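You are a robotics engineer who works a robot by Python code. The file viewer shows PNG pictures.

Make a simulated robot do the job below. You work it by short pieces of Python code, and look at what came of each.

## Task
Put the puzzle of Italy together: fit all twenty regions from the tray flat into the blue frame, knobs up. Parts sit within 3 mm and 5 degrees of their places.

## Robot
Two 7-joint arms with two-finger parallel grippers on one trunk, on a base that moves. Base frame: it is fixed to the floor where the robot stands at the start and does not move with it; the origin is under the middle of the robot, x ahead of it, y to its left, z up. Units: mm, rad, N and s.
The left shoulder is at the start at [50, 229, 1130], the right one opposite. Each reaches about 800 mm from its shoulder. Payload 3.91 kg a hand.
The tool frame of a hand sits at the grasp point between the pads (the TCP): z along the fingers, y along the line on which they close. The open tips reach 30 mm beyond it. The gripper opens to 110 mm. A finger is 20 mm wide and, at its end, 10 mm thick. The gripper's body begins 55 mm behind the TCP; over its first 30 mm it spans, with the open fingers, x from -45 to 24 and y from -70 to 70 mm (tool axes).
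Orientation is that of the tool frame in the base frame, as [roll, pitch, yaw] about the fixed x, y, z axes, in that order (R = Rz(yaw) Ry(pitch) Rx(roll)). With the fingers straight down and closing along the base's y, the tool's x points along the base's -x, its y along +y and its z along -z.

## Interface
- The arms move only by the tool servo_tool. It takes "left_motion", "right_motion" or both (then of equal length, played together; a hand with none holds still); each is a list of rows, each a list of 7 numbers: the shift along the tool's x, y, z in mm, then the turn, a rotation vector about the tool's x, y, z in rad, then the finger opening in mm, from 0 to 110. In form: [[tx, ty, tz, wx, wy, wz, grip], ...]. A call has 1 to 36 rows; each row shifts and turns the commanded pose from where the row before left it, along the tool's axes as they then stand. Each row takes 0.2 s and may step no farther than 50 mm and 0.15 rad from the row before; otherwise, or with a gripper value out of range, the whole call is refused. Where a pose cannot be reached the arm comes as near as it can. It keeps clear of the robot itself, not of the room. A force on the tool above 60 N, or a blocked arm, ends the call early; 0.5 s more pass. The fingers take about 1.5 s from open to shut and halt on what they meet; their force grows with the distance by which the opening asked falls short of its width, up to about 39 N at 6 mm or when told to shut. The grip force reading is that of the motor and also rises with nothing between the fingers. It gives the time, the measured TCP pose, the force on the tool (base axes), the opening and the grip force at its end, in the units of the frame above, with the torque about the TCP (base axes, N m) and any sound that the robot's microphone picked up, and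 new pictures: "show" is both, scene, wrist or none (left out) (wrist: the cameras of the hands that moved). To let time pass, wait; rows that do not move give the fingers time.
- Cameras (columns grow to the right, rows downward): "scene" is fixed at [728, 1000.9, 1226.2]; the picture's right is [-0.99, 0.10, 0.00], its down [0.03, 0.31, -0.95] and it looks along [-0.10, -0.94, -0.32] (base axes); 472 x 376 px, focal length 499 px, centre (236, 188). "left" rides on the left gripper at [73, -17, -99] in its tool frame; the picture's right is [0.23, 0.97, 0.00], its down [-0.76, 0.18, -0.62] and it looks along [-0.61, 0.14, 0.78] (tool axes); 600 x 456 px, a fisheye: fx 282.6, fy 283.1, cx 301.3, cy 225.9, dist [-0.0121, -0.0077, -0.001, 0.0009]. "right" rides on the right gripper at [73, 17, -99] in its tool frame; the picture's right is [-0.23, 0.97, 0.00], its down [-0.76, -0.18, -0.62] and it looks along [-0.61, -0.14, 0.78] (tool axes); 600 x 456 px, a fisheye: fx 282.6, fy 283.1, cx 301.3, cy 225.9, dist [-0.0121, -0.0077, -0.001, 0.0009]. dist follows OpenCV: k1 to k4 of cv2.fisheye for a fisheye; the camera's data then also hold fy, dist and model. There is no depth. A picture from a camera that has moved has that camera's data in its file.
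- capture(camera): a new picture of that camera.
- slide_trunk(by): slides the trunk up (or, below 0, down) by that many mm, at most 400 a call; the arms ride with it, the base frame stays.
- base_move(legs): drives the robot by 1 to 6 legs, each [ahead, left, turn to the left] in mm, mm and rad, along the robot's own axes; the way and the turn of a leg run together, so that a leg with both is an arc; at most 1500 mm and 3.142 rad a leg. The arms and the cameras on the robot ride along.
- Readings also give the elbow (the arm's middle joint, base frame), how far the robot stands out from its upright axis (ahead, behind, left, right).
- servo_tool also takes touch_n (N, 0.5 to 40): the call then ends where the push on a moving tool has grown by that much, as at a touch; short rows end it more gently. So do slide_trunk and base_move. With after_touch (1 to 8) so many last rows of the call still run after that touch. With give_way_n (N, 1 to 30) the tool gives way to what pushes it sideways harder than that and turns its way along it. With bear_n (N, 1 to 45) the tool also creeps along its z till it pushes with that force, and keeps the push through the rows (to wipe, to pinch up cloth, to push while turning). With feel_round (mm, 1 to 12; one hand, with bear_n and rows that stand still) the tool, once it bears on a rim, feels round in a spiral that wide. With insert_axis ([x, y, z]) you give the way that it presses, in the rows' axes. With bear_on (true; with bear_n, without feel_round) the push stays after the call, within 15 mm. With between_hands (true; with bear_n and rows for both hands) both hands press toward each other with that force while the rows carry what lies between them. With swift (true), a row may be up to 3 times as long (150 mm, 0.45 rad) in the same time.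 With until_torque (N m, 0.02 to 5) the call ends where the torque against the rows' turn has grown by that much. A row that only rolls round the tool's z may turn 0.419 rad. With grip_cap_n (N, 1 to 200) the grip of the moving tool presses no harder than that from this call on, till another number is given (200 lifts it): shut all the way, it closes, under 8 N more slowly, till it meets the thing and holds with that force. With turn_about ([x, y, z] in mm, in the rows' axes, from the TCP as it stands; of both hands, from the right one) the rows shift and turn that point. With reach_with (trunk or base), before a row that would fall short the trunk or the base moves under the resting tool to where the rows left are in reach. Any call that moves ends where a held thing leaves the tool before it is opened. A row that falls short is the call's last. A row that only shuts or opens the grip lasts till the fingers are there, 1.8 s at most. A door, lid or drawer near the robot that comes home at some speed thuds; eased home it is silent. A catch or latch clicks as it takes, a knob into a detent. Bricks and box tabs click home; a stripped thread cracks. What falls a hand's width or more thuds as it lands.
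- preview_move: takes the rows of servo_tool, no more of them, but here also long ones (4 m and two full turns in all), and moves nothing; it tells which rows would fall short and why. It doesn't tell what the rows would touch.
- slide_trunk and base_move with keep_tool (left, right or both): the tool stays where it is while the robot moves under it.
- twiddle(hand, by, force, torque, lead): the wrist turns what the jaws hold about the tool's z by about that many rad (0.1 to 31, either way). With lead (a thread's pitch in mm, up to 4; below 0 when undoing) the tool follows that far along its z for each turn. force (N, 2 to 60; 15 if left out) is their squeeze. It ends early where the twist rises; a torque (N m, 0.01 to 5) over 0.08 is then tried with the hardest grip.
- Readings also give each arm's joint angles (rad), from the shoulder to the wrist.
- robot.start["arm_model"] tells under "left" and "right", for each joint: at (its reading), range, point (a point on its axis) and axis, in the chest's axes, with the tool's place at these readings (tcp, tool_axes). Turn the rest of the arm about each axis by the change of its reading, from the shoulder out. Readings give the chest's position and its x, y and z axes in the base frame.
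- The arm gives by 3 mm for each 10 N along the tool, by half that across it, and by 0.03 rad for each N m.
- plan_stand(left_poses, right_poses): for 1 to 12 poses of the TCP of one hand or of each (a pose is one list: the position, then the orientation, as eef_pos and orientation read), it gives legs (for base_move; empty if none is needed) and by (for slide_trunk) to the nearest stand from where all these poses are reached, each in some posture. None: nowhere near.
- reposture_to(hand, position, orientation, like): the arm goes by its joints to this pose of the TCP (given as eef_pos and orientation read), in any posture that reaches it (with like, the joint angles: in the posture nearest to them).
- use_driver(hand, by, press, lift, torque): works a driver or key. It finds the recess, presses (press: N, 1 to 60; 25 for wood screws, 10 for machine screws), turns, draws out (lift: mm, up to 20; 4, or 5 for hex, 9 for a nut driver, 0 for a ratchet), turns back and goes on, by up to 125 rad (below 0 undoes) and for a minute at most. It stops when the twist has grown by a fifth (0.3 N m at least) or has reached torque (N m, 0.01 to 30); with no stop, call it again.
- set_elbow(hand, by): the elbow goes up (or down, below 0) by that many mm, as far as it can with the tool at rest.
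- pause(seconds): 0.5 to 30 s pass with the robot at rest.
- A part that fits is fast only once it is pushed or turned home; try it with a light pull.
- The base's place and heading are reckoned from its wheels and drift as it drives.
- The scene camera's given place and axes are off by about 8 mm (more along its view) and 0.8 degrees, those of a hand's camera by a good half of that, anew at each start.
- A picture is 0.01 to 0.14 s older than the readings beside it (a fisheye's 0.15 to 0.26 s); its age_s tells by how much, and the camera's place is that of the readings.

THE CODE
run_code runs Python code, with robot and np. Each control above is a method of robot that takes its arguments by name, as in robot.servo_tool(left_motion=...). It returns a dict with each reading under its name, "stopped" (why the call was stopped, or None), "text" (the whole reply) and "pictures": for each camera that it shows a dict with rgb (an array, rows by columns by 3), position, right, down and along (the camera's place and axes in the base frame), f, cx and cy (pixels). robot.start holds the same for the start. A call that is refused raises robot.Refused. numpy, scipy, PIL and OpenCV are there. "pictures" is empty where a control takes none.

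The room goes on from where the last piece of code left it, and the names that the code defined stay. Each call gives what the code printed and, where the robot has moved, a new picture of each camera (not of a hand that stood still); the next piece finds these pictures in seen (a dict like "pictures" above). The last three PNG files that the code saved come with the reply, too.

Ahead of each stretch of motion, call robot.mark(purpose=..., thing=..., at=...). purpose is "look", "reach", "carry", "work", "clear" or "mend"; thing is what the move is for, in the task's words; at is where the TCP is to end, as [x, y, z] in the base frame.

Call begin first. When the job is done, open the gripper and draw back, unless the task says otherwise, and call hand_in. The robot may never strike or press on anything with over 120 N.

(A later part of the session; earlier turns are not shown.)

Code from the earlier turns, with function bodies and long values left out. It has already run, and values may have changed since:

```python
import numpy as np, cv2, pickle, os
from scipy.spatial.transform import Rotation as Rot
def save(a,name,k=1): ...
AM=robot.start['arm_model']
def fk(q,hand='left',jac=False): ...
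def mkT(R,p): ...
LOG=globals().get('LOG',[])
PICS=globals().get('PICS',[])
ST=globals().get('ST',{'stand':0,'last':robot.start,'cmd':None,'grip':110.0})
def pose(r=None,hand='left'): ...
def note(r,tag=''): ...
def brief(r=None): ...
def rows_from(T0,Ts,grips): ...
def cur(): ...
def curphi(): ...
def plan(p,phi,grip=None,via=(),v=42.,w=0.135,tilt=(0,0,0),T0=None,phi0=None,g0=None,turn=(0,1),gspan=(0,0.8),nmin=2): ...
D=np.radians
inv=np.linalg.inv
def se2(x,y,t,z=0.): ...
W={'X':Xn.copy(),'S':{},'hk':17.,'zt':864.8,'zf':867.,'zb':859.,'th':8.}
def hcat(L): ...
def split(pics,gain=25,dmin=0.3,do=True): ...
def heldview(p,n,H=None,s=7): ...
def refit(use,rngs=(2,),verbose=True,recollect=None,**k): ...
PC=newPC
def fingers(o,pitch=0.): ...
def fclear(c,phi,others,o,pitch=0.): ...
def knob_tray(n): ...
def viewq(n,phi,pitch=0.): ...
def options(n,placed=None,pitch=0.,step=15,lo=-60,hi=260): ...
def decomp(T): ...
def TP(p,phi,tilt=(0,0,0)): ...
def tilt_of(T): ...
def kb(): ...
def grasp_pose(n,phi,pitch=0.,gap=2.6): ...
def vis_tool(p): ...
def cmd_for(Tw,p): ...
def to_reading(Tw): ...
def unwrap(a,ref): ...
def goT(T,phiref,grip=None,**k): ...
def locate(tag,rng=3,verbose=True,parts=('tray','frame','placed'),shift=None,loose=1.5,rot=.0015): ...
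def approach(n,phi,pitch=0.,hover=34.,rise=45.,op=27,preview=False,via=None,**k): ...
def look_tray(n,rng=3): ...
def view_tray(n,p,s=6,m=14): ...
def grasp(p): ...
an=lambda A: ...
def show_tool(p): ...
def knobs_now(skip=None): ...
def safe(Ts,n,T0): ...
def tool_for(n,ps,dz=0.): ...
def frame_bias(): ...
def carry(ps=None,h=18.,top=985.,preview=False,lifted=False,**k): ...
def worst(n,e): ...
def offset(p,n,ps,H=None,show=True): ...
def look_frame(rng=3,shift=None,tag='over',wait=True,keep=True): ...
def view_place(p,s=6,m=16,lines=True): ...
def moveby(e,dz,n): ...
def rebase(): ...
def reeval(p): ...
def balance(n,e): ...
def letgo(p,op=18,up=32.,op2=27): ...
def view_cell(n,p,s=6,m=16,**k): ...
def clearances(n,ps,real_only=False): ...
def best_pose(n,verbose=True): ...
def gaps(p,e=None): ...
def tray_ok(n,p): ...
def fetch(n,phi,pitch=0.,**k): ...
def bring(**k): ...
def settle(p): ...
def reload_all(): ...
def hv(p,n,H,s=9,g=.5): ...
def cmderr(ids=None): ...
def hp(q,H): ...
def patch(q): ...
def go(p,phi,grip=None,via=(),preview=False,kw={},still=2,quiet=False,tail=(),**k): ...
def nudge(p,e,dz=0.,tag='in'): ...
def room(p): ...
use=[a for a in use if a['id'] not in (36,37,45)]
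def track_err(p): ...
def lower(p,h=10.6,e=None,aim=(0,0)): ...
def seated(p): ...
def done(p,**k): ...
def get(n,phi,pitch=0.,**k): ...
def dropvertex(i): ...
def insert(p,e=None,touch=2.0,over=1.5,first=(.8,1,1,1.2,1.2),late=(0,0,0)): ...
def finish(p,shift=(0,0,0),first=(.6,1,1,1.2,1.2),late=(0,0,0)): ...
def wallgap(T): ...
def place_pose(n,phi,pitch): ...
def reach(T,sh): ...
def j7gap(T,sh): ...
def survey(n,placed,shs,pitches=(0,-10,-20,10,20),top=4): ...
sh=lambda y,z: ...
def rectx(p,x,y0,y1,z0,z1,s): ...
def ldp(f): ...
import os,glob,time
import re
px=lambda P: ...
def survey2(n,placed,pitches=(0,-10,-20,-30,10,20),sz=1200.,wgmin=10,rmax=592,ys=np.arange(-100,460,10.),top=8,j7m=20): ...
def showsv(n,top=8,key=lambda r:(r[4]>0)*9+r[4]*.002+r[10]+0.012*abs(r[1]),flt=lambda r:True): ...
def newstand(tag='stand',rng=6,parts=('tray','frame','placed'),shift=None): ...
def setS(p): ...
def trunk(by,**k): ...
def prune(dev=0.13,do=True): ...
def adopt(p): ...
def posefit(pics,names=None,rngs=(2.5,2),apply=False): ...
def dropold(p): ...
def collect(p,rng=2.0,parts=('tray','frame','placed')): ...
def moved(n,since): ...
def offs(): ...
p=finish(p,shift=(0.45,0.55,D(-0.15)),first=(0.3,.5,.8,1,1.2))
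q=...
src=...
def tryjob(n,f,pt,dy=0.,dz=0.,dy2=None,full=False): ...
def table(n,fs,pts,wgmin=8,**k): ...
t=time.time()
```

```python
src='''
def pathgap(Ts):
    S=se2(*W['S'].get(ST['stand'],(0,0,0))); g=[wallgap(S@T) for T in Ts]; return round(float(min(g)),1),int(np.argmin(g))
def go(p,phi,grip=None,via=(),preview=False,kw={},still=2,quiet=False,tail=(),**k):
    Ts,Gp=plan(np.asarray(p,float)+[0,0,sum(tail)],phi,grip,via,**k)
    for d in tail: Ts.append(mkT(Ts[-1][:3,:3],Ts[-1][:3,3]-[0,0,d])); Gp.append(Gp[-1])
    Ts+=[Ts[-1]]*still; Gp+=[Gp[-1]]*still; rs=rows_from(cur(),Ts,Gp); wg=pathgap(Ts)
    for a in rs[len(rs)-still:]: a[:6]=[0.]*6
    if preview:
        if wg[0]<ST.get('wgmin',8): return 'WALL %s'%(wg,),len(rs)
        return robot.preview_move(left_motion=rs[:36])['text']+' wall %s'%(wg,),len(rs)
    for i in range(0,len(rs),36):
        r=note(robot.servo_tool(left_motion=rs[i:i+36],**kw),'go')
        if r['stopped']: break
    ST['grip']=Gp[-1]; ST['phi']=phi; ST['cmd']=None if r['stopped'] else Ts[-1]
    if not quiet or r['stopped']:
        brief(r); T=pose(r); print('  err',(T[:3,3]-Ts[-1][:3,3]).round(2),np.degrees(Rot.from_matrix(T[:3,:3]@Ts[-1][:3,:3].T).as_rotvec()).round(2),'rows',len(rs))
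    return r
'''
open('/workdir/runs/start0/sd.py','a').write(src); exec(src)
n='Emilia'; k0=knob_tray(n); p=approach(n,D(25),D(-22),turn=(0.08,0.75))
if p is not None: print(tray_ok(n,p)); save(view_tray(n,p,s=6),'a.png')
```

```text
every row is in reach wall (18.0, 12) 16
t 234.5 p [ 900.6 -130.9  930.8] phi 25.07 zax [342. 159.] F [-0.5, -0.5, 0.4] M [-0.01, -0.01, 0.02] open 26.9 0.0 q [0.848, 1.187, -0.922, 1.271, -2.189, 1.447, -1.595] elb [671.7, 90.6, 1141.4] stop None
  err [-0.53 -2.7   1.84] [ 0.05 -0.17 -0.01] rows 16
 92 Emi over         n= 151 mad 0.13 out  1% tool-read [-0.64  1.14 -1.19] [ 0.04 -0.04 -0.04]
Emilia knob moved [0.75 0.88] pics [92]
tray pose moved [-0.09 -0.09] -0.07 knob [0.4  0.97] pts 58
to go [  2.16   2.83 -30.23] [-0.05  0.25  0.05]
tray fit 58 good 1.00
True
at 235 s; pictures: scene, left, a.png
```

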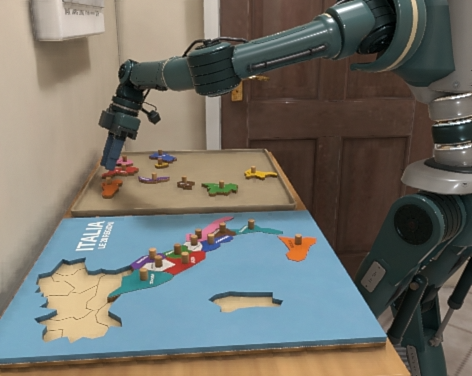

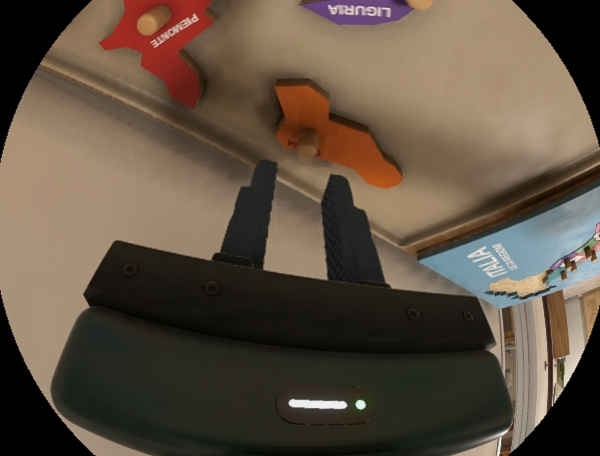

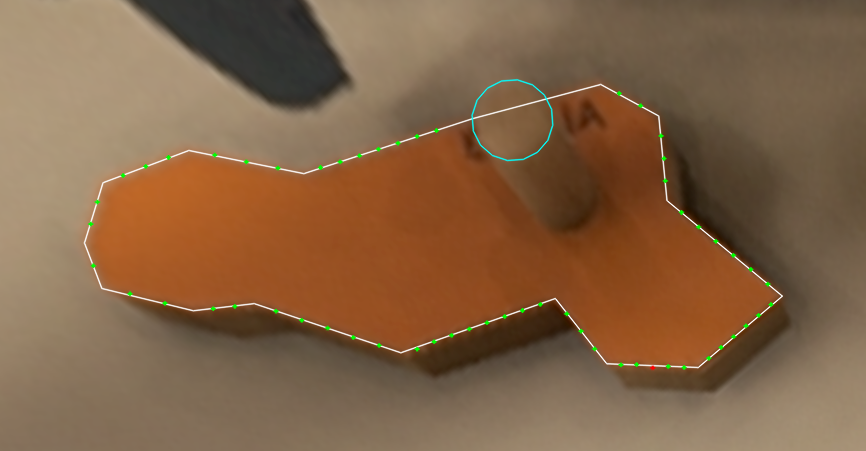

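```python
a=view_tray(n,p,s=5); q=grasp(p)
if q is not None:
    save(hcat([a,heldview(q,n,s=5)]),'a.png'); refit(use,(2,),recollect=use[-3:],verbose=2,it=4); split(use); prune(); rebase()
    print(carry(best_pose(n),preview=True))
```

```text
t 237.1 p [ 902.2 -127.   899.5] phi 25.01 zax [336. 161.] F [0.1, 0.2, 0.1] M [-0.02, 0.02, 0.0] open 26.9 0.1 q [0.81, 1.159, -0.937, 1.21, -2.192, 1.375, -1.604] elb [672.1, 86.9, 1130.0] stop None
  err [-1.08 -1.64  0.77] [ 0.18 -0.06 -0.03] rows 8
t 238.3 p [ 902.2 -127.   899.4] phi 25.01 zax [336. 161.] F [0.6, 0.7, -0.4] M [0.0, 0.02, 0.0] open 10.6 38.9 q [0.81, 1.159, -0.937, 1.21, -2.192, 1.375, -1.602] elb [672.1, 86.9, 1130.0] stop None
 93 Emi grip         n= 107 mad 0.14 out  0% tool-read [-0.42  0.54 -0.42] [-0.01  0.07 -0.06]
held n=67 mad 0.12 d [-0.2   0.8   0.11] [-0.08  0.01 -0.22] sd [0.15 0.07 0.16] [0.1  0.15 0.09]
knob in tool [5.36 0.2  1.39]
 92 Emi over         n= 152 mad 0.12 out  1% tool-read [-0.53  1.04 -1.16] [ 0.04 -0.05 -0.02]
 93 Emi grip         n= 108 mad 0.10 out  0% tool-read [-0.36  0.47 -0.36] [-0.01  0.03 -0.04]
X [ 1.79  0.46 -3.85] [ 0.   -0.34 -0.09] {'zt': 864.21, 'zf': 866.04, 'zb': 858.26, 'th': 8.93, 'dp': 0.61, 'dw': 0.24}
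held n=67 mad 0.12 d [-0.22  0.84  0.05] [-0.04 -0.   -0.23] sd [0.1  0.06 0.1 ] [0.08 0.1  0.08]
aim [0.09 0.35] 0.04 deg {'wall': np.float64(1.06), 'Lombardia*': np.float64(0.89), 'Veneto*': np.float64(1.12), 'Marche': np.float64(0.9), 'Toscana': np.float64(1.27), 'Piemonte*': np.float64(0.87), 'Liguria*': np.float64(1.08)}
every row is in reach wall (15.8, 0) 18 clear of knobs (np.float64(20.9), 13, np.float64(20.9), np.float64(7.8)) top z 974
None
at 238 s; pictures: scene, left, a.png
```

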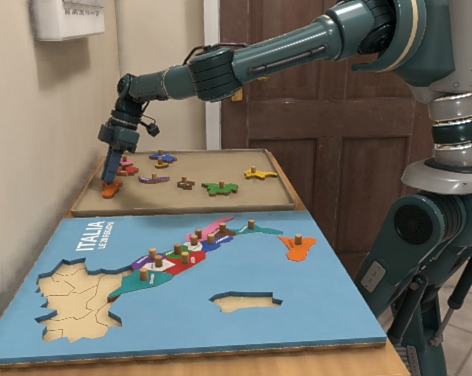

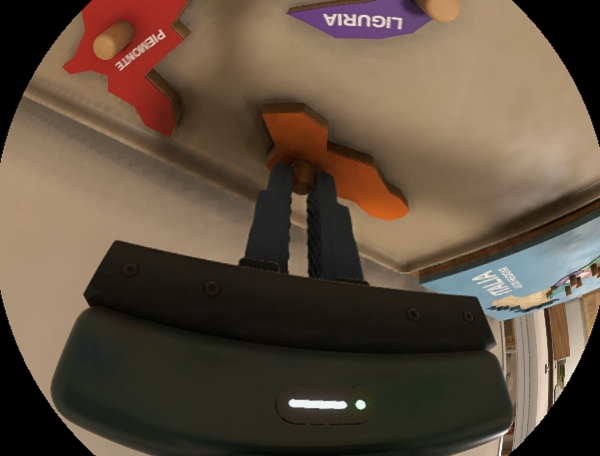

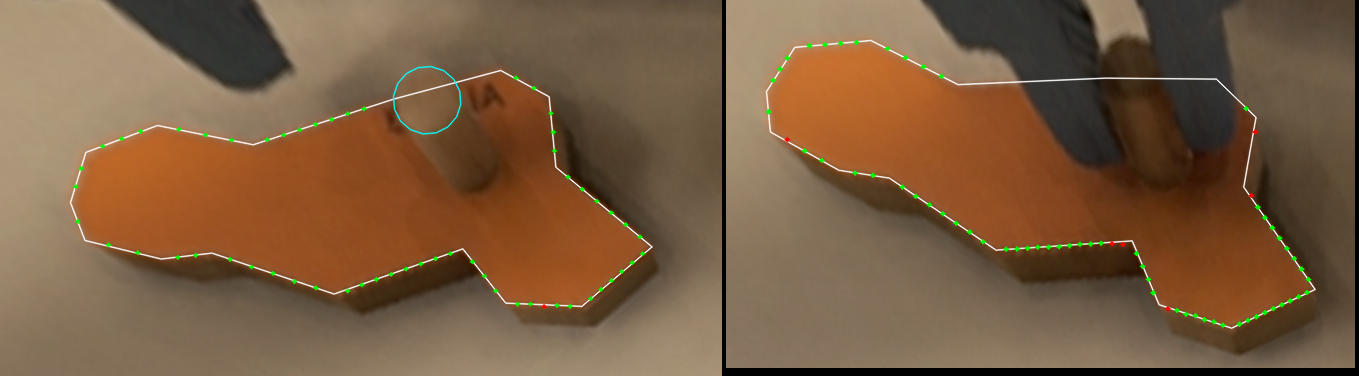

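```python
p=bring()
if p is not None and np.hypot(*p['e'][:2])<4: p=lower(p,aim=(0.2,0.2)); room(p)
```

```text
every row is in reach wall (15.8, 0) 18 clear of knobs (np.float64(20.9), 13, np.float64(20.9), np.float64(7.8)) top z 974
t 242.0 p [843.3 323.3 921.1] phi 9.43 zax [367.  70.] F [0.6, -0.7, -0.5] M [0.0, -0.02, -0.02] open 10.6 38.6 q [1.077, 2.155, -1.977, 1.391, -1.21, 0.489, -2.815] elb [539.1, 297.8, 1285.1] stop None
  err [ 2.05 -1.79  0.96] [ 0.25 -0.08 -0.15] rows 18
 94 Emi over         n= 331 mad 0.19 out  4% tool-read [ 0.73 -1.47 -0.46] [ 0.06 -0.04  0.05]
held n=68 mad 0.28 d [-0.15 -0.01  0.01] [-0.06 -0.07  0.13] sd [0.1  0.06 0.1 ] [0.08 0.1  0.08]
to add: dx -1.64 dy 2.80 dth 0.08 deg, height 19.17, worst edge 3.21
 94 Emi over         n= 337 mad 0.16 out  1% tool-read [ 0.64 -1.3  -0.43] [ 0.04 -0.03  0.02]
X [ 1.79  0.42 -3.79] [ 0.   -0.34 -0.09] {'zt': 864.15, 'zf': 865.98, 'zb': 858.19, 'th': 8.93, 'dp': 0.62, 'dw': 0.24}
held n=67 mad 0.12 d [-0.22  0.83  0.05] [-0.04 -0.01 -0.23] sd [0.1  0.06 0.1 ] [0.08 0.1  0.08]
aim [0.09 0.35] 0.03 deg {'wall': np.float64(1.07), 'Lombardia*': np.float64(0.9), 'Veneto*': np.float64(1.14), 'Marche': np.float64(0.89), 'Toscana': np.float64(1.39), 'Piemonte*': np.float64(0.88), 'Liguria*': np.float64(1.1)}
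held n=68 mad 0.29 d [-0.15 -0.01  0.02] [-0.06 -0.07  0.13] sd [0.1  0.06 0.1 ] [0.08 0.1  0.08]
to add: dx -1.60 dy 2.75 dth 0.10 deg, height 19.21, worst edge 3.14
play now [ 1.67 -1.34] -0.11
 95 Emi low          n= 323 mad 0.14 out  2% tool-read [-0.26 -0.8  -0.62] [ 0.04 -0.05  0.  ]
held n=69 mad 0.17 d [-0.07  0.01  0.01] [-0.05 -0.01  0.04] sd [0.1  0.06 0.1 ] [0.08 0.1  0.08]
to add: dx -0.82 dy 0.09 dth 0.11 deg, height 10.35, worst edge 0.95
asked [-0.65  2.28] 0.01 got [-0.78  2.66] -0.0
gaps {'wall': 0.57, 'Marche': 1.61, 'Toscana': 1.86}
room {'wall': 0.57, 'Lombardia*': 0.2, 'Veneto*': 0.31, 'Marche': 1.61, 'Toscana': 1.86, 'Piemonte*': 1.06, 'Liguria*': 1.97}
at 244 s; pictures: scene, left, b.png
```

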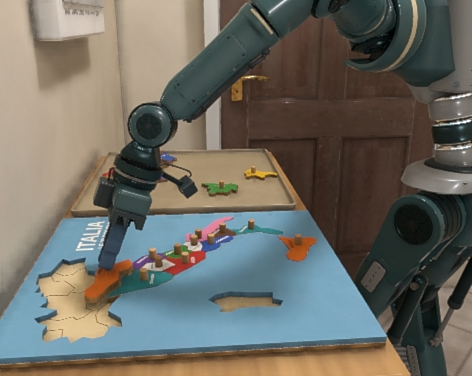

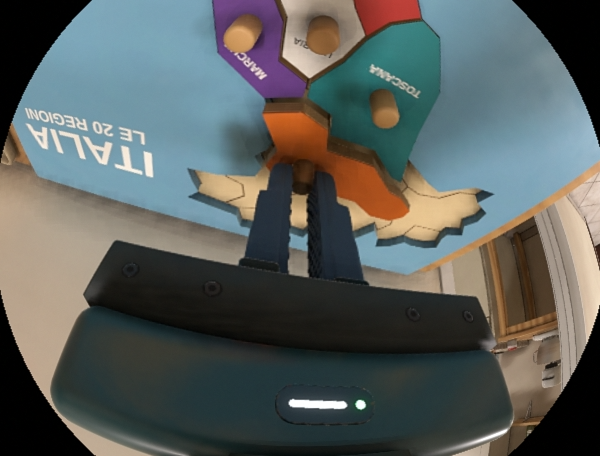

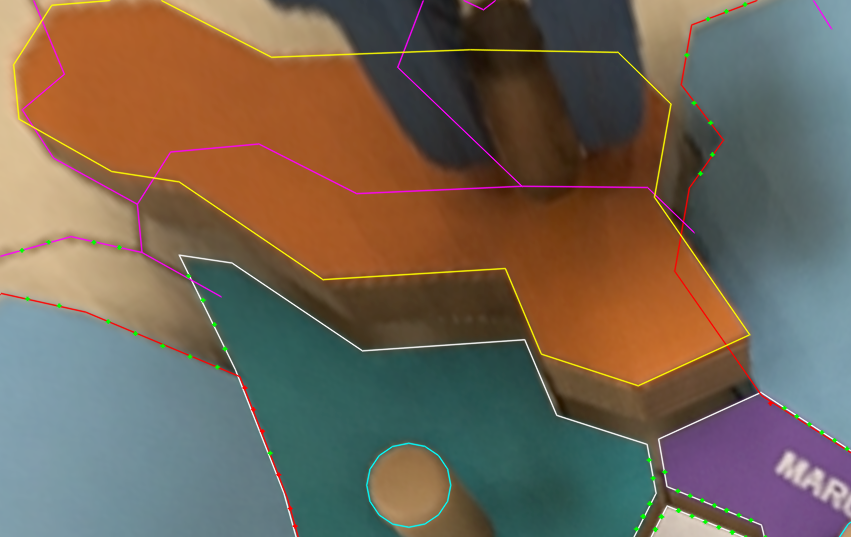

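```python
p=finish(p,shift=(-0.45,0.1,0),late=(-0.25,0,0))
if seated(p): q=done(p)
```

```text
t 247.3 p [840.9 326.4 901.5] phi 9.43 zax [368.  71.] F [-1.0, -0.8, -0.4] M [0.0, 0.06, 0.0] open 10.6 39.0 q [1.119, 2.126, -2.053, 1.363, -1.194, 0.449, -2.831] elb [544.0, 299.1, 1275.8] stop stopped in row 11 (left hand): the force on the tool changed by as much as was asked; the commanded pose now lies on the row's line, as far along as the tool got
 96 Emi in           n= 324 mad 0.17 out  4% tool-read [ 0.27 -0.96  0.36] [ 0.04 -0.06 -0.01]
to add: dx 0.57 dy -0.69 dth 0.15 deg, height 0.23 (0.0..0.8), worst edge 0.99
held n=67 mad 0.18 d [ 0.02  0.04 -0.07] [-0.13  0.32 -0.08] sd [0.21 0.09 0.2 ] [0.14 0.24 0.11]
gaps {'wall': 1.78, 'Marche': 0.62, 'Toscana': 0.58}
room {'wall': 1.78, 'Lombardia*': 0.6, 'Veneto*': 1.77, 'Marche': 0.62, 'Toscana': 0.58, 'Piemonte*': 0.15, 'Liguria*': 0.31}
SEATED
 97 Emi left         n= 392 mad 0.15 out  1% tool-read [ 0.52 -0.78 -0.79] [ 0.01 -0.02  0.01]
Emilia lies off by [-0.2   0.69] -0.09 deg worst edge 0.76 pts 59 None
 97 Emi left         n= 392 mad 0.13 out  1% tool-read [ 0.51 -0.57 -0.76] [-0.   -0.01  0.  ]
X [ 1.81  0.37 -3.77] [ 0.   -0.34 -0.1 ] {'zt': 864.14, 'zf': 865.96, 'zb': 858.18, 'th': 8.92, 'dp': 0.63, 'dw': 0.24}
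{'Sic': (-0.2, 0.4, -0.1), 'Pug': (0.2, -0.7, -0.1), 'Cam': (-0.1, -0.5, 0.3), 'Laz': (-0.4, 0.3, -0.1), 'Mol': (-0.8, 0.4, -1.3), 'Abr': (-0.2, 0.8, 0.6), 'Mar': (0.4, 0.1, -0.4), 'Umb': (-1.4, -0.1, -0.5), 'Tos': (-0.1, 0.6, 0.0), 'Bas': (0.5, -0.4, 0.5), 'Cal': (0.4, 0.2, 0.2), 'Emi': (-0.2, 0.7, -0.1)}
at 250 s; pictures: scene, left, a.png, b.png
```

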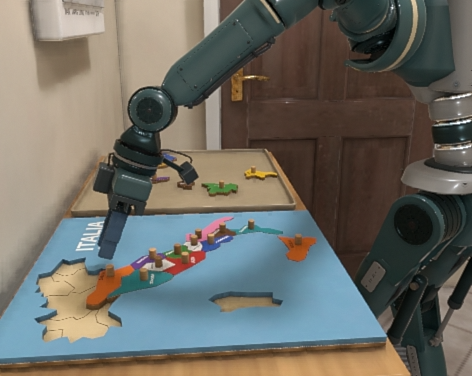

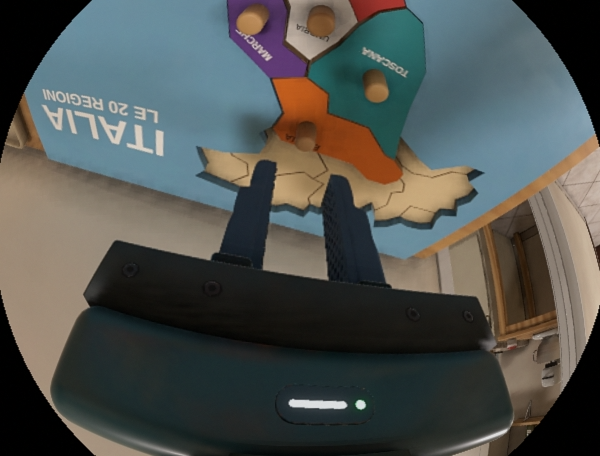

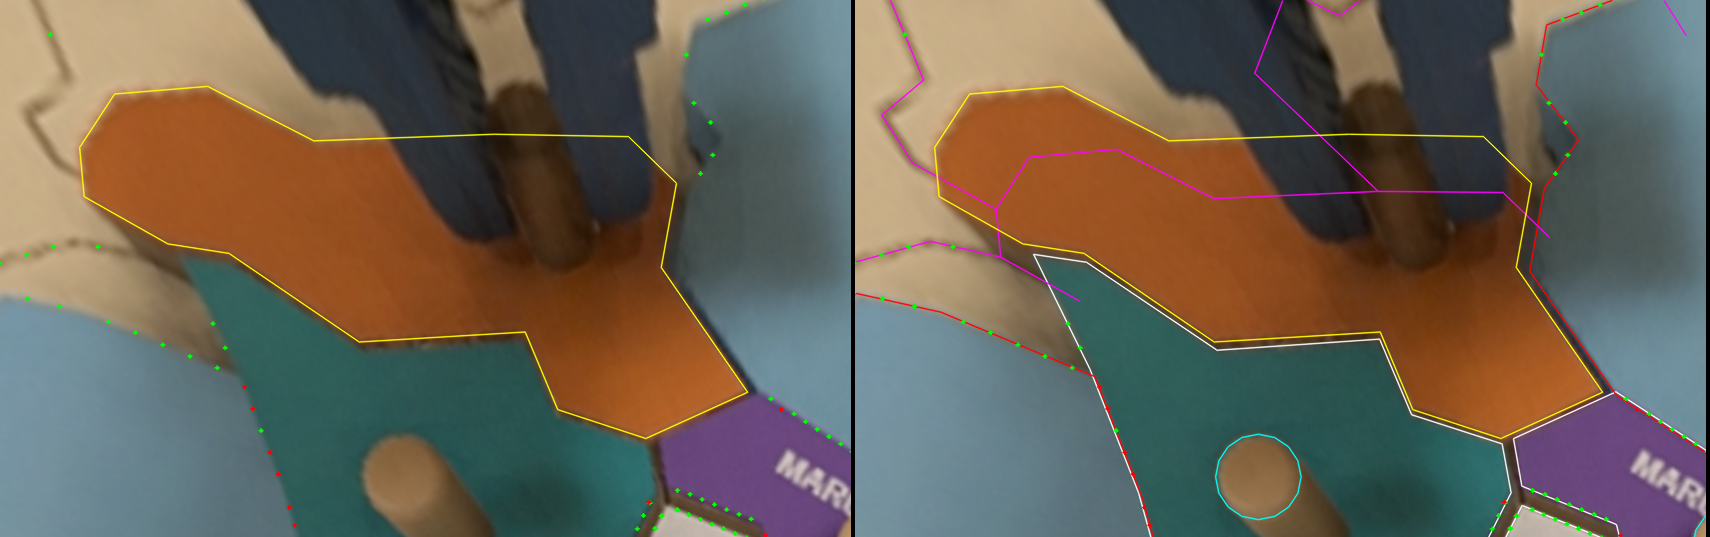

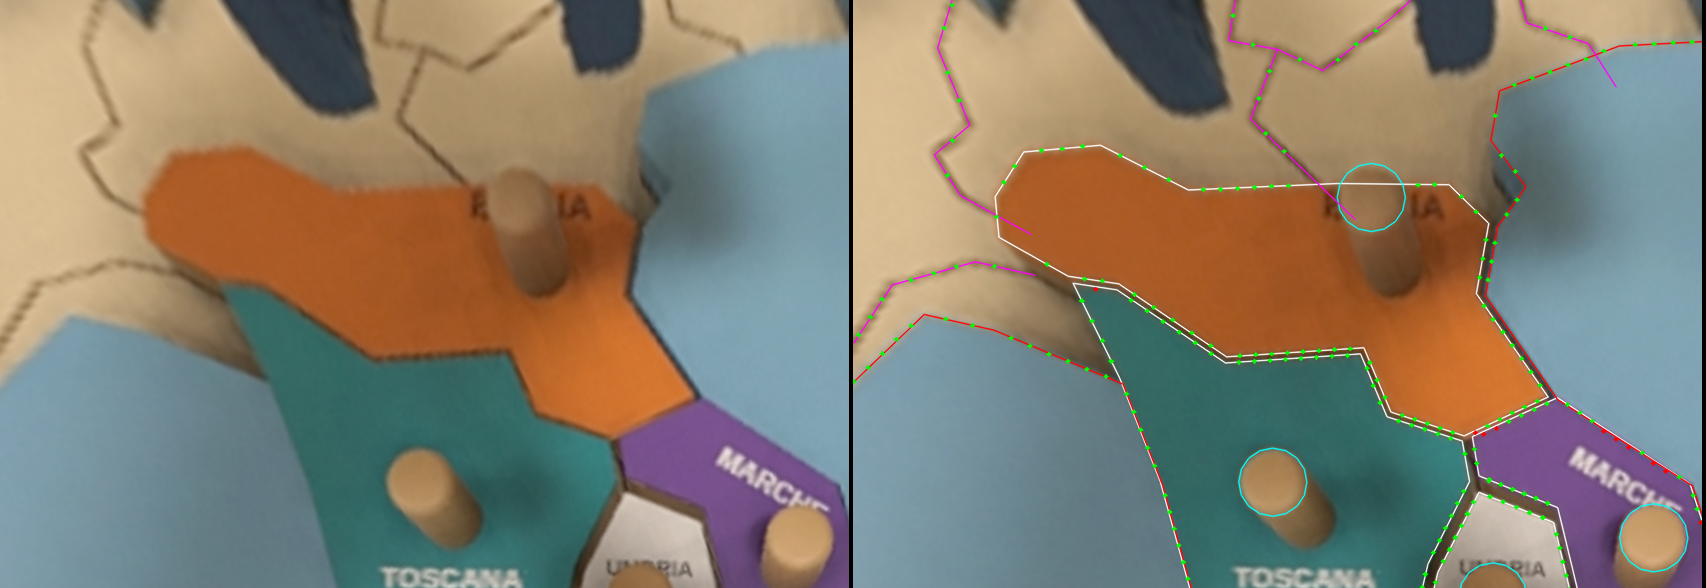

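```python
table('Friuli',range(200,290,10),(-10,-20,-30))
table('Friuli',range(40,110,10),(10,20,30))
table('Veneto',(-70,-60,-50,40,50,60,70,80),(0,))
```

```text
Friuli turn 106
   200 -30 wall  76   8 room 44.3 seen 0.59 err 0.45 ok
   210 -30 wall  86  15 room 43.9 seen 0.59 err 0.46 ok
   220 -20 wall 119   9 room 45.5 seen 0.54 err 0.48 ok
   220 -30 wall  97  23 room 44.8 seen 0.56 err 0.48 ok
   230 -20 wall 136  17 room 47.2 seen 0.53 err 0.52 ok
   230 -30 wall 112  32 room 47.0 seen 0.56 err 0.48 ok
   240 -10 wall 158  11 room 49.2 seen 0.50 err 0.58 ok
   240 -20 wall 147  26 room 49.2 seen 0.51 err 0.55 ok
   240 -30 wall 129  41 room 49.2 seen 0.56 err 0.42 ok
   250 -10 wall 161  20 room 49.0 seen 0.47 err 0.64 ok
   250 -20 wall 154  35 room 49.0 seen 0.50 err 0.54 ok
   250 -30 wall 147  51 room 49.0 seen 0.60 err 0.39 ok
   260 -10 wall 166  15 room 47.2 seen 0.50 err 0.51 ok
   260 -20 wall 163  31 room 46.8 seen 0.56 err 0.41 ok
   260 -30 wall 160  47 room 46.6 seen 0.63 err 0.39 ok
   270 -20 wall 172  22 room 45.4 seen 0.60 err 0.40 ok
   270 -30 wall 172  37 room 44.6 seen 0.66 err 0.38 ok
   280 -20 wall 170  13 room 45.2 seen 0.60 err 0.45 ok
   280 -30 wall 173  28 room 43.8 seen 0.66 err 0.38 ok
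Friuli turn 106
    40  30 wall  94   9 room 44.8 seen 0.24 err 1.61 ok
    50  30 wall 109  12 room 47.0 seen 0.26 err 1.33 ok
    60  30 wall 126  17 room 49.2 seen 0.28 err 1.02 ok
    70  30 wall 140  22 room 49.0 seen 0.26 err 1.16 ok
    80  30 wall 156  24 room 46.6 seen 0.24 err 1.46 ok
    90  30 wall 173  25 room 44.6 seen 0.18 err 1.58 ok
   100  30 wall 178  26 room 43.8 seen 0.18 err 1.66 ok
Veneto turn 168
   -70   0 wall 326  31 room  8.3 seen 0.68 err 0.34 ok
   -60   0 wall 323  24 room  6.9 seen 0.71 err 0.31 ok
   -50   0 wall 322  11 room  6.2 seen 0.74 err 0.29 ok
    50   0 wall 322  14 room 10.7 seen 0.67 err 0.28 ok
    60   0 wall 323  26 room  7.9 seen 0.65 err 0.30 ok
    70   0 wall 327  31 room  6.4 seen 0.61 err 0.34 ok
    80   0 wall 333  30 room  6.5 seen 0.60 err 0.35 ok
at 250 s; pictures: scene
```

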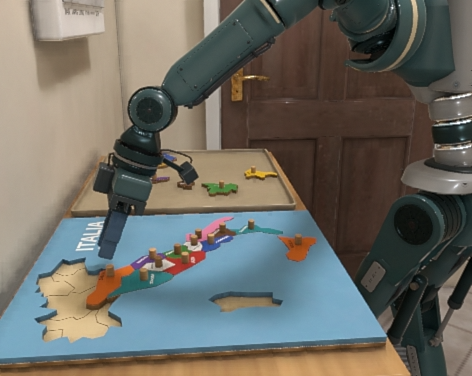

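```python
_t=tryjob
def tryjob2(n,f,pt,dys=(0,),**k):
    out=[]
    for dy in dys:
        t=_t(n,f,pt,dy=dy,full=True,**k)
        if t.startswith('every'): out.append('%d:ok'%dy)
        else:
            m=re.search(r'short: row ([\d, ]+)\(row \d+: ([^;(]*).*?short by ([\d.]+)',t); out.append('%d:[%s %s %s]'%(dy,m.group(1).replace(' ',''),m.group(2)[:9],m.group(3)) if m else t[:80])
    return ' '.join(out)
tryjob=tryjob2
table('Trentino',range(-50,30,10),(-15,-20,-25,-30),dys=(0,-60,-110))
```

```text
Trentino turn 25
   -50 -20 wall  13   8 room 51.1 seen 0.56 err 0.48 0:[8,9,10,11 joint 7 a 22.0] -60:[8,9,10,11 joint 7 a 104.0] -110:[7,8,9,10,11 joint 7 a 21.0]
   -50 -25 wall  18  15 room 50.1 seen 0.59 err 0.48 0:[8,9,10,11 joint 7 a 6.0] -60:[8,9,10,11 joint 7 a 93.0] -110:[8,9,10,11 joint 7 a 166.0]
   -50 -30 wall  23  23 room 49.2 seen 0.59 err 0.45 0:[9,10,11 joint 7 a 159.0] -60:[8,9,10,11 joint 7 a 77.0] -110:[8,9,10,11 joint 7 a 153.0]
   -40 -15 wall  12   9 room 54.5 seen 0.59 err 0.43 0:[9,10,11 joint 7 a 79.0] -60:[9,10,11 joint 7 a 160.0] -110:[8,9,10,11 joint 7 a 66.0]
   -40 -20 wall  18  17 room 53.4 seen 0.60 err 0.42 0:[9,10,11 joint 7 a 62.0] -60:[9,10,11 joint 7 a 143.0] -110:[8,9,10,11 joint 7 a 45.0]
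   -40 -25 wall  24  24 room 52.3 seen 0.65 err 0.37 0:[9,10,11 joint 7 a 49.0] -60:[9,10,11 joint 7 a 130.0] -110:[8,9,10,11 joint 7 a 39.0]
   -40 -30 wall  30  32 room 51.2 seen 0.66 err 0.36 0:[9,10,11 joint 7 a 38.0] -60:[9,10,11 joint 7 a 120.0] -110:[8,9,10,11 joint 7 a 27.0]
   -30 -15 wall  18  18 room 54.1 seen 0.61 err 0.35 0:[10,11 joint 7 a 142.0] -60:[9,10,11 joint 7 a 57.0] -110:[9,10,11 joint 7 a 120.0]
   -30 -20 wall  24  26 room 53.4 seen 0.63 err 0.33 0:[10,11 joint 7 a 125.0] -60:[9,10,11 joint 7 a 41.0] -110:[9,10,11 joint 7 a 105.0]
   -30 -25 wall  31  34 room 52.8 seen 0.67 err 0.33 0:[10,11 joint 7 a 110.0] -60:[9,10,11 joint 7 a 26.0] -110:[9,10,11 joint 7 a 91.0]
   -30 -30 wall  38  42 room 52.2 seen 0.69 err 0.32 0:[10,11 joint 7 a 97.0] -60:[9,10,11 joint 7 a 11.0] -110:[9,10,11 joint 7 a 73.0]
   -20 -15 wall  25  16 room 54.3 seen 0.63 err 0.33 0:[10,11 joint 7 a 58.0] -60:[10,11 joint 7 a 134.0] -110:[9,10,11 joint 7 a 32.0]
   -20 -20 wall  32  24 room 53.9 seen 0.64 err 0.33 0:[10,11 joint 7 a 38.0] -60:[10,11 joint 7 a 112.0] -110:[9,10,11 joint 7 a 11.0]
   -20 -25 wall  40  31 room 53.5 seen 0.64 err 0.33 0:[10,11 joint 7 a 17.0] -60:[10,11 joint 7 a 93.0] -110:[10,11 joint 7 a 161.0]
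   -20 -30 wall  48  39 room 53.2 seen 0.66 err 0.33 0:[11 joint 7 a 47.0] -60:[10,11 joint 7 a 80.0] -110:[11 the arm i 25.0]
   -10 -20 wall  42  14 room 55.5 seen 0.64 err 0.33 0:ok -60:[10,11 joint 7 a 40.0] -110:[10,11 joint 7 a 99.0]
   -10 -25 wall  49  22 room 55.4 seen 0.65 err 0.33 0:ok -60:[10,11 joint 7 a 19.0] -110:[10,11 joint 7 a 80.0]
   -10 -30 wall  57  30 room 55.4 seen 0.67 err 0.33 0:ok -60:[11 joint 7 a 63.0] -110:ok
     0 -25 wall  57  13 room 55.1 seen 0.66 err 0.33 0:ok -60:ok -110:[10,11 joint 7 a 20.0]
     0 -30 wall  65  20 room 54.0 seen 0.67 err 0.33 0:ok -60:ok -110:[11 joint 7 a 58.0]
    10 -30 wall  55  12 room 51.1 seen 0.69 err 0.32 0:ok -60:ok -110:ok
at 250 s; pictures: scene
```

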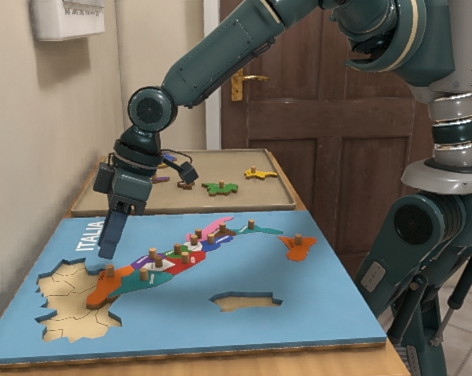

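```python
print(np.array(AM['left']['range']).round(2).tolist(), AM['left']['at'])
def chestT(r): return mkT(np.array(r['chest axes']).T,np.array(r['chest position']))
rg=np.array(AM['left']['range']); mid=rg.mean(1); L=[]
for tag,r in LOG:
    if tag=='go' and 'left_joint angles' in r:
        q=np.array(r['left_joint angles']); T,J,pts=fk(q,jac=True); J[3:]*=200; N=np.linalg.svd(J)[2][-1]; N=N*np.sign(N[1]); L.append((q,N,r['left_eef_pos'],r['left_elbow']))
for q,N,p_,e in L[-26::2]: print(q,N.round(2),np.round(p_),np.round(e))
Q=np.array([l[0] for l in L[3:]]); Ns=np.array([l[1] for l in L[3:]])
# fit: N . (w*(q-q0)) = 0
A=np.c_[Ns*Q,-Ns]; u,s_,vt=np.linalg.svd(A/np.linalg.norm(A,axis=0)); print(s_.round(3))
```

```text
[[-1.15, 2.97], [-0.4, 2.57], [-2.57, 2.57], [0.03, 2.51], [-2.86, 2.86], [-2.01, 2.01], [-3.0, 3.0]] [1.87187, 0.68975, -1.22871, 2.06228, -1.08978, 1.90764, -1.6448]
[ 0.45  2.   -1.61  1.72 -1.04  0.48 -0.32] [ 0.67  0.01 -0.37  0.   -0.51  0.25  0.31] [745. 265. 920.] [ 599.  312. 1373.]
[ 0.66  1.23 -0.81  1.12 -1.77  1.35 -1.06] [ 0.46  0.15 -0.78 -0.    0.33 -0.22  0.04] [871. -10. 928.] [ 665.  197. 1190.]
[ 0.48  1.93 -1.61  1.53 -0.89  0.58 -0.93] [ 0.7   0.01 -0.39  0.   -0.49  0.19  0.28] [785. 278. 918.] [ 612.  312. 1352.]
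[ 0.7   0.57 -0.8   1.58 -2.27  1.74  0.41] [ 0.36  0.29 -0.62  0.    0.46 -0.33  0.28] [ 571. -251.  925.] [ 601.   48. 1080.]
[ 0.57  1.96 -1.74  1.51 -0.83  0.57 -1.36] [ 0.67  0.04 -0.34  0.   -0.54  0.19  0.33] [779. 307. 919.] [ 605.  322. 1352.]
[ 1.07  0.7  -1.06  1.31 -1.98  1.63  1.21] [ 0.39  0.17 -0.7   0.    0.45 -0.32  0.14] [ 672. -358.  985.] [ 650.  -58. 1164.]
[ 1.1   2.12 -1.98  1.22 -0.98  0.95  0.99] [ 0.62  0.14 -0.01  0.   -0.66  0.3   0.25] [793. 339. 921.] [ 547.  292. 1277.]
[ 1.04  1.13 -1.14  1.42 -1.78  1.48  0.08] [ 0.52  0.1  -0.76 -0.    0.28 -0.25  0.05] [ 776. -218.  926.] [ 678.   63. 1146.]
[ 0.92  2.32 -1.82  2.1  -1.52  0.73  2.23] [ 0.74  0.13 -0.22 -0.   -0.32  0.53  0.04] [667. 182. 920.] [ 504.  302. 1332.]
[ 1.06  0.73 -1.19  1.71 -1.94  1.64  1.07] [ 0.49  0.14 -0.68 -0.    0.35 -0.37  0.15] [ 561. -333.  927.] [ 648.  -50. 1107.]
[ 0.89  2.39 -1.9   2.26 -1.67  0.66 -0.84] [ 0.74  0.18 -0.21 -0.   -0.18  0.58 -0.09] [616. 175. 919.] [ 484.  301. 1347.]
[ 0.85  1.19 -0.92  1.27 -2.19  1.45 -1.59] [ 0.49  0.14 -0.77 -0.    0.3  -0.19  0.14] [ 901. -131.  931.] [ 672.   91. 1141.]
[ 1.08  2.15 -1.98  1.39 -1.21  0.49 -2.81] [ 0.59  0.14 -0.06  0.   -0.67  0.34  0.27] [843. 323. 921.] [ 539.  298. 1285.]
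[2.25 2.   1.63 1.19 0.72 0.35 0.28 0.28 0.16 0.12 0.09 0.05 0.03 0.01]
at 250 s; pictures: none, as the robot has not moved
```

```python
src='''
def chestT(r=None): r=r or ST['last']; return mkT(np.array(r['chest axes']).T,np.array(r['chest position']))
def joints(Tw,q1=1.05,dy=0.,dz=0.):
    T=to_reading(Tw); T[:3,3]-=[0,dy,dz]; Tt=inv(chestT())@T; left=Tw[1,3]-dy>100
    q=np.array([q1,2.1,-1.95,1.3,-1.1,.7,0]) if left else np.array([q1,.9,-1.1,1.3,-2.,1.5,0])
    for it in range(80):
        F,J,pts=fk(q,jac=True); e=np.r_[Tt[:3,3]-F[:3,3],200*Rot.from_matrix(Tt[:3,:3]@F[:3,:3].T).as_rotvec()]; J[3:]*=200
        if it==0: q[6]+=np.dot(e[3:]/200,J[3:,6]/200); continue
        if np.linalg.norm(e)<.05: break
        e=e*min(1,60/np.linalg.norm(e)); K=J[:,1:]; q[1:]+=K.T@np.linalg.solve(K@K.T+9*np.eye(6),e); q[3]=max(q[3],.03)
    q[6]=(q[6]+np.pi)%(2*np.pi)-np.pi; return q,np.linalg.norm(e)
def jtable(n,L,dy=0.,dy2=None,dz=0.):
    print(n)
    for f,pt in L:
        A=grasp_pose(n,D(f),D(pt)); B=place_pose(n,D(f),D(pt)); a,ea=joints(A,.95,dy,dz); b,eb=joints(B,1.1,dy if dy2 is None else dy2,dz)
        print('  %4d %3d wall %3.0f %3.0f | pick j4..7'%(f,pt,wallgap(A),wallgap(B)),a[3:],'%.0f'%ea,'| place j2..7',b[1:],'%.0f'%eb,'| seen %.2f err %.2f'%viewq(n,D(f),D(pt)))
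'''
open('/workdir/runs/start0/sd.py','a').write(src); exec(src)
print(joints(vis_tool(PICS[96]),1.119),PICS[96]['q'])
jtable('Friuli',[(f,pt) for f in (210,220,230,240,260,280) for pt in (-20,-30)]+[(240,-10),(250,-10)])
jtable('Trentino',[(-10,-20),(-10,-25),(-5,-25),(0,-25),(-10,-30),(0,-30)])
jtable('Lombardia',[(100,0),(110,-10),(110,-15),(120,-20),(160,0),(170,0),(180,0),(170,10)])
jtable('Liguria',[(100,0),(110,0),(120,0),(260,0)])
```

```text
(array([ 1.12,  2.13, -2.05,  1.37, -1.21,  0.45, -2.82]), np.float64(4.892418561773635e-05)) [1.119, 2.126, -2.053, 1.363, -1.194, 0.449, -2.831]
Friuli
   210 -20 wall 104   3 | pick j4..7 [ 1.58 -1.24  1.16  1.51] 0 | place j2..7 [ 1.75 -2.27  0.71 -0.08  0.89  1.77] 0 | seen 0.56 err 0.48
   210 -30 wall  86  15 | pick j4..7 [ 1.44 -1.01  1.2   1.31] 0 | place j2..7 [ 1.78 -2.4   0.76  0.31  0.87  1.49] 0 | seen 0.59 err 0.46
   220 -20 wall 119   9 | pick j4..7 [ 1.62 -1.24  1.07  1.68] 0 | place j2..7 [ 1.81 -2.16  0.83 -0.26  0.78  2.03] 0 | seen 0.54 err 0.48
   220 -30 wall  97  23 | pick j4..7 [ 1.51 -0.97  1.08  1.45] 0 | place j2..7 [ 1.87 -2.24  0.92  0.1   0.67  1.72] 0 | seen 0.56 err 0.48
   230 -20 wall 136  17 | pick j4..7 [ 1.67 -1.25  0.99  1.86] 0 | place j2..7 [ 1.85 -2.1   0.92 -0.43  0.69  2.31] 0 | seen 0.53 err 0.52
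   230 -30 wall 112  32 | pick j4..7 [ 1.58 -0.96  0.96  1.59] 0 | place j2..7 [ 1.92 -2.16  1.04 -0.09  0.51  2.  ] 0 | seen 0.56 err 0.48
   240 -20 wall 147  26 | pick j4..7 [ 1.72 -1.28  0.91  2.05] 0 | place j2..7 [ 1.88 -2.05  0.99 -0.61  0.62  2.62] 0 | seen 0.51 err 0.55
   240 -30 wall 129  41 | pick j4..7 [ 1.65 -0.97  0.83  1.76] 0 | place j2..7 [ 1.96 -2.1   1.14 -0.37  0.39  2.39] 0 | seen 0.56 err 0.42
   260 -20 wall 163  31 | pick j4..7 [ 1.82 -1.43  0.77  2.51] 0 | place j2..7 [ 1.9  -1.98  1.09 -0.99  0.59 -3.01] 0 | seen 0.56 err 0.41
   260 -30 wall 160  47 | pick j4..7 [ 1.8  -1.13  0.59  2.21] 0 | place j2..7 [ 1.98 -2.02  1.26 -1.27  0.33 -2.74] 0 | seen 0.63 err 0.39
   280 -20 wall 170  13 | pick j4..7 [ 1.92 -1.68  0.71  3.07] 0 | place j2..7 [ 1.88 -1.94  1.11 -1.27  0.66 -2.42] 0 | seen 0.60 err 0.45
   280 -30 wall 173  28 | pick j4..7 [ 1.95 -1.61  0.44  2.97] 0 | place j2..7 [ 1.94 -1.95  1.3  -1.73  0.52 -1.98] 0 | seen 0.66 err 0.38
   240 -10 wall 158  11 | pick j4..7 [ 1.77 -1.53  1.04  2.28] 0 | place j2..7 [ 1.75 -2.06  0.78 -0.64  0.88  2.65] 0 | seen 0.50 err 0.58
   250 -10 wall 161  20 | pick j4..7 [ 1.79 -1.57  1.01  2.48] 0 | place j2..7 [ 1.77 -2.03  0.81 -0.72  0.86  2.88] 0 | seen 0.47 err 0.64
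Trentino
   -10 -20 wall  42  14 | pick j4..7 [ 0.73 -2.76  1.36 -2.42] 0 | place j2..7 [ 1.82 -2.14  0.85 -0.68  0.62 -3.12] 0 | seen 0.64 err 0.33
   -10 -25 wall  49  22 | pick j4..7 [ 0.86 -2.56  1.29 -2.23] 0 | place j2..7 [ 1.88 -2.11  0.97 -0.82  0.48 -3.01] 0 | seen 0.65 err 0.33
    -5 -25 wall  54  17 | pick j4..7 [ 0.82 -2.65  1.33 -2.17] 0 | place j2..7 [ 1.88 -2.09  0.99 -0.95  0.49 -2.82] 0 | seen 0.66 err 0.33
     0 -25 wall  57  13 | pick j4..7 [ 0.78 -2.76  1.36 -2.13] 0 | place j2..7 [ 1.87 -2.07  0.99 -1.06  0.52 -2.64] 0 | seen 0.66 err 0.33
   -10 -30 wall  57  30 | pick j4..7 [ 0.96 -2.54  1.23 -2.09] 0 | place j2..7 [ 1.92 -2.11  1.08 -0.98  0.35 -2.86] 0 | seen 0.67 err 0.33
     0 -30 wall  65  20 | pick j4..7 [ 0.87 -2.69  1.32 -1.99] 0 | place j2..7 [ 1.91 -2.07  1.1  -1.31  0.41 -2.4 ] 0 | seen 0.67 err 0.33
Lombardia
   100   0 wall 253  13 | pick j4..7 [ 2.16 -1.84  1.11  0.23] 0 | place j2..7 [ 1.33 -0.76  0.03 -1.8   1.29  2.59] 60 | seen 0.69 err 0.25
   110 -10 wall 235  20 | pick j4..7 [ 2.06 -1.75  1.34  0.38] 0 | place j2..7 [ 1.53 -3.14  0.46  0.56  0.97  2.91] 0 | seen 0.70 err 0.25
   110 -15 wall 231  27 | pick j4..7 [ 2.01 -1.71  1.45  0.38] 0 | place j2..7 [ 1.78 -2.34  0.71 -0.42  0.74 -3.08] 0 | seen 0.71 err 0.25
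   120 -20 wall 207  27 | pick j4..7 [ 1.92 -1.63  1.52  0.49] 0 | place j2..7 [ 1.86 -2.19  0.87 -0.83  0.63 -2.64] 0 | seen 0.69 err 0.26
   160   0 wall 208  12 | pick j4..7 [ 2.16 -1.84  1.12  1.29] 0 | place j2..7 [ 1.33 -0.75  0.03 -1.82  1.29 -2.65] 60 | seen 0.65 err 0.32
   170   0 wall 211  20 | pick j4..7 [ 2.16 -1.84  1.12  1.46] 0 | place j2..7 [ 1.73 -5.55  0.03  2.85  1.15 -2.12] 60 | seen 0.63 err 0.37
   180   0 wall 215  17 | pick j4..7 [ 2.16 -1.84  1.12  1.64] 0 | place j2..7 [ 1.73 -5.57  0.03  2.87  1.15 -1.95] 60 | seen 0.62 err 0.38
   170  10 wall 231  19 | pick j4..7 [ 2.28 -2.13  1.12  1.68] 0 | place j2..7 [ 2.12  6.3   0.03 -8.86  1.26 -2.13] 60 | seen 0.63 err 0.38
Liguria
   100   0 wall  98  63 | pick j4..7 [ 1.44 -1.7   1.31 -0.22] 0 | place j2..7 [ 1.62 -3.26  0.45  0.65  1.1   2.77] 60 | seen 0.74 err 0.33
   110   0 wall  88  59 | pick j4..7 [ 1.44 -1.7   1.31 -0.04] 0 | place j2..7 [ 1.27 -4.64  0.3   2.2   1.28  2.58] 48 | seen 0.73 err 0.35
   120   0 wall  76  57 | pick j4..7 [ 1.44 -1.7   1.31  0.13] 0 | place j2..7 [ 1.13 -4.41  0.62  1.99  1.39  2.65] 60 | seen 0.64 err 0.36
   260   0 wall  98  33 | pick j4..7 [ 1.42 -1.71  1.32  2.58] 0 | place j2..7 [ 1.29 -4.21  0.51  1.74  1.29 -1.05] 60 | seen 0.44 err 0.42
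at 250 s; pictures: none, as the robot has not moved
```

```python
q=get('Veneto',56)
if q is not None: print(carry(best_pose('Veneto'),preview=True))
```

```text
every row is in reach wall (101.4, 0) 19
t 254.4 p [ 566.2 -175.4  928.8] phi 56.07 zax [ 4. -6.] F [0.6, 1.2, 1.3] M [-0.02, -0.01, 0.0] open 27.4 0.0 q [0.569, 1.183, -0.82, 2.227, -1.962, 1.6, -0.211] elb [660.7, 110.3, 1113.5] stop None
  err [-0.82 -0.31  2.45] [-0.35 -0.22 -0.01] rows 19
 98 Ven over         n=  79 mad 0.14 out  2% tool-read [ 0.63  0.71 -0.74] [-0.02  0.06  0.01]
Veneto knob moved [ 2.93 -0.13] pics [98]
tray pose moved [-0.2  -0.27] -0.02 knob [-3.1  -0.72] pts 58
to go [ -3.42  -0.97 -31.77] [ 0.37  0.16 -0.  ]
tray fit 58 good 1.00
t 257.1 p [ 563.4 -175.7  898.5] phi 56.01 zax [-6. -1.] F [-0.6, -0.9, 0.2] M [-0.03, -0.02, 0.0] open 27.4 0.0 q [0.52, 1.152, -0.86, 2.182, -2.032, 1.541, -0.223] elb [655.8, 111.0, 1103.3] stop None
  err [-0.21  0.36  3.92] [-0.42  0.19 -0.06] rows 9
t 258.3 p [ 563.4 -175.5  898.3] phi 56.01 zax [-4.  2.] F [-0.6, 0.3, 0.8] M [0.0, -0.04, 0.04] open 10.4 38.9 q [0.522, 1.15, -0.862, 2.18, -2.032, 1.546, -0.223] elb [657.0, 107.4, 1101.2] stop None
 99 Ven grip         n=   9 mad 0.33 out 22% tool-read [ 0.82 -1.46 -1.29] [-0.03  0.03  0.01]
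held n=67 mad 0.22 d [-0.4   1.75 -0.04] [ 0.08  0.01 -0.08] sd [0.04 0.07 0.15] [0.15 0.16 0.08]
knob in tool [-0.23 -0.03  0.17]
 99 Ven grip         n=  11 mad 0.44 out 27% tool-read [ 0.1  -1.24 -0.9 ] [-0.02  0.04 -0.02]
X [ 1.8   0.36 -3.77] [ 0.   -0.34 -0.1 ] {'zt': 864.16, 'zf': 865.99, 'zb': 858.2, 'th': 8.92, 'dp': 0.63, 'dw': 0.24}
held n=66 mad 0.21 d [0.44 1.52 0.1 ] [-0.   -0.05 -0.08] sd [0.04 0.06 0.1 ] [0.11 0.11 0.08]
aim [0.03 0.24] -0.05 deg {'wall': np.float64(0.89), 'Lombardia*': np.float64(1.0), 'Trentino*': np.float64(1.04), 'Emilia': np.float64(1.46), 'Friuli*': np.float64(1.3)}
every row is in reach wall (17.9, 27) 32 clear of knobs (np.float64(11.8), 28, np.float64(11.8), np.float64(-3.7)) top z 974
None
at 258 s; pictures: scene, left, a.png
```

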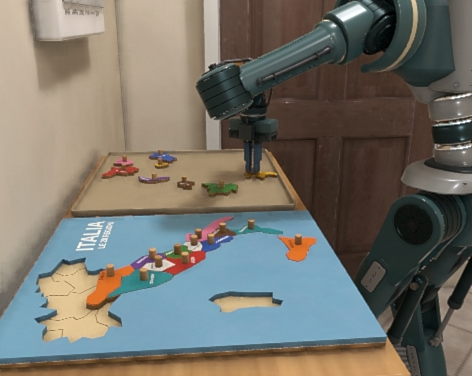

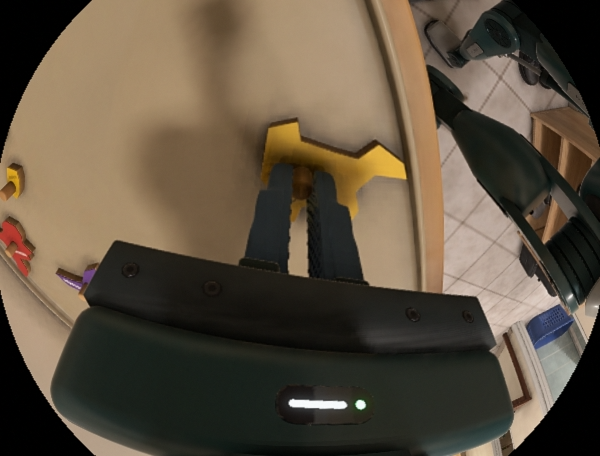

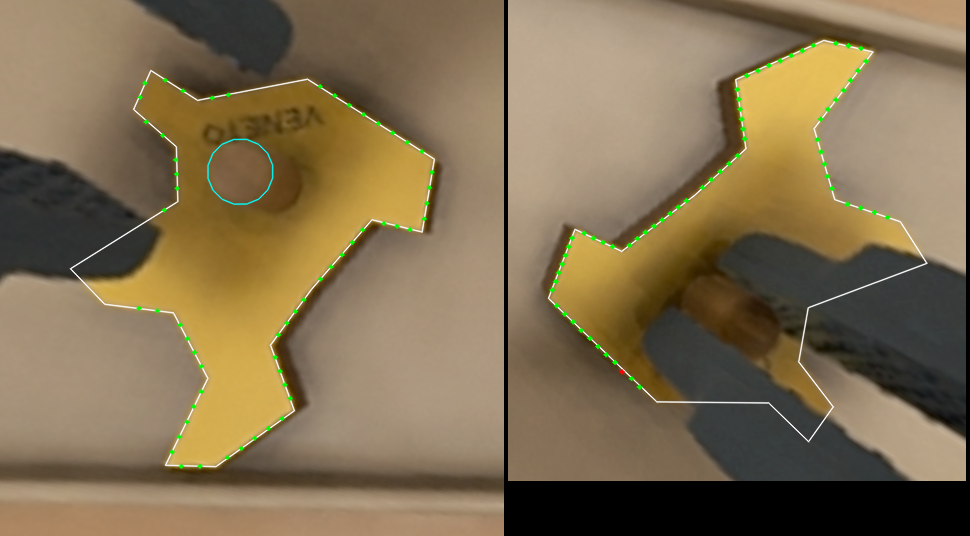

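```python
p=bring()
if p is not None and np.hypot(*p['e'][:2])<4: p=lower(p,aim=(0.0,0.2)); room(p)
```

```text
every row is in reach wall (17.9, 27) 32 clear of knobs (np.float64(11.8), 28, np.float64(11.8), np.float64(-3.7)) top z 974
t 264.9 p [883.6 326.  919.9] phi -135.54 zax [ 1. -4.] F [-0.4, 0.0, -0.1] M [-0.02, 0.03, 0.01] open 10.4 39.2 q [0.764, 1.726, -1.967, 0.649, -0.419, 1.082, 0.4] elb [632.0, 220.4, 1231.6] stop None
  err [2.05 0.68 0.89] [-0.08  0.09 -0.13] rows 32
100 Ven over         n= 336 mad 0.14 out  6% tool-read [ 0.14 -0.55 -0.29] [-0.05 -0.01  0.04]
held n=65 mad 0.38 d [0.07 0.45 0.11] [-0.15 -0.09 -0.21] sd [0.04 0.06 0.1 ] [0.11 0.11 0.09]
to add: dx -1.20 dy -0.18 dth 0.18 deg, height 20.19, worst edge 1.25
100 Ven over         n= 336 mad 0.14 out  6% tool-read [ 0.13 -0.52 -0.28] [-0.05 -0.01  0.03]
X [ 1.8   0.37 -3.77] [ 0.   -0.34 -0.1 ] {'zt': 864.17, 'zf': 865.99, 'zb': 858.2, 'th': 8.93, 'dp': 0.63, 'dw': 0.24}
held n=66 mad 0.20 d [0.48 1.77 0.08] [ 0.   -0.04 -0.09] sd [0.04 0.06 0.1 ] [0.11 0.11 0.08]
aim [0.03 0.25] -0.05 deg {'wall': np.float64(0.89), 'Lombardia*': np.float64(1.0), 'Trentino*': np.float64(1.04), 'Emilia': np.float64(1.49), 'Friuli*': np.float64(1.31)}
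held n=65 mad 0.36 d [0.07 0.44 0.1 ] [-0.14 -0.08 -0.21] sd [0.04 0.06 0.1 ] [0.11 0.11 0.09]
to add: dx -1.20 dy -0.20 dth 0.19 deg, height 20.24, worst edge 1.25
play now [ 1.22 -0.15] -0.07
101 Ven low          n= 325 mad 0.14 out  4% tool-read [ 0.13 -0.88 -0.55] [-0.04 -0.01  0.01]
held n=66 mad 0.28 d [0.01 0.34 0.04] [-0.09 -0.03 -0.2 ] sd [0.04 0.06 0.1 ] [0.11 0.11 0.08]
to add: dx -0.13 dy -0.08 dth 0.20 deg, height 10.06, worst edge 0.19
asked [-0.59 -0.07] 0.13 got [-1.07 -0.11] -0.01
gaps {'wall': 0.81, 'Emilia': 1.62}
room {'wall': 0.81, 'Lombardia*': 0.84, 'Trentino*': 0.89, 'Emilia': 1.62, 'Friuli*': 1.26}
at 267 s; pictures: scene, left, b.png
```

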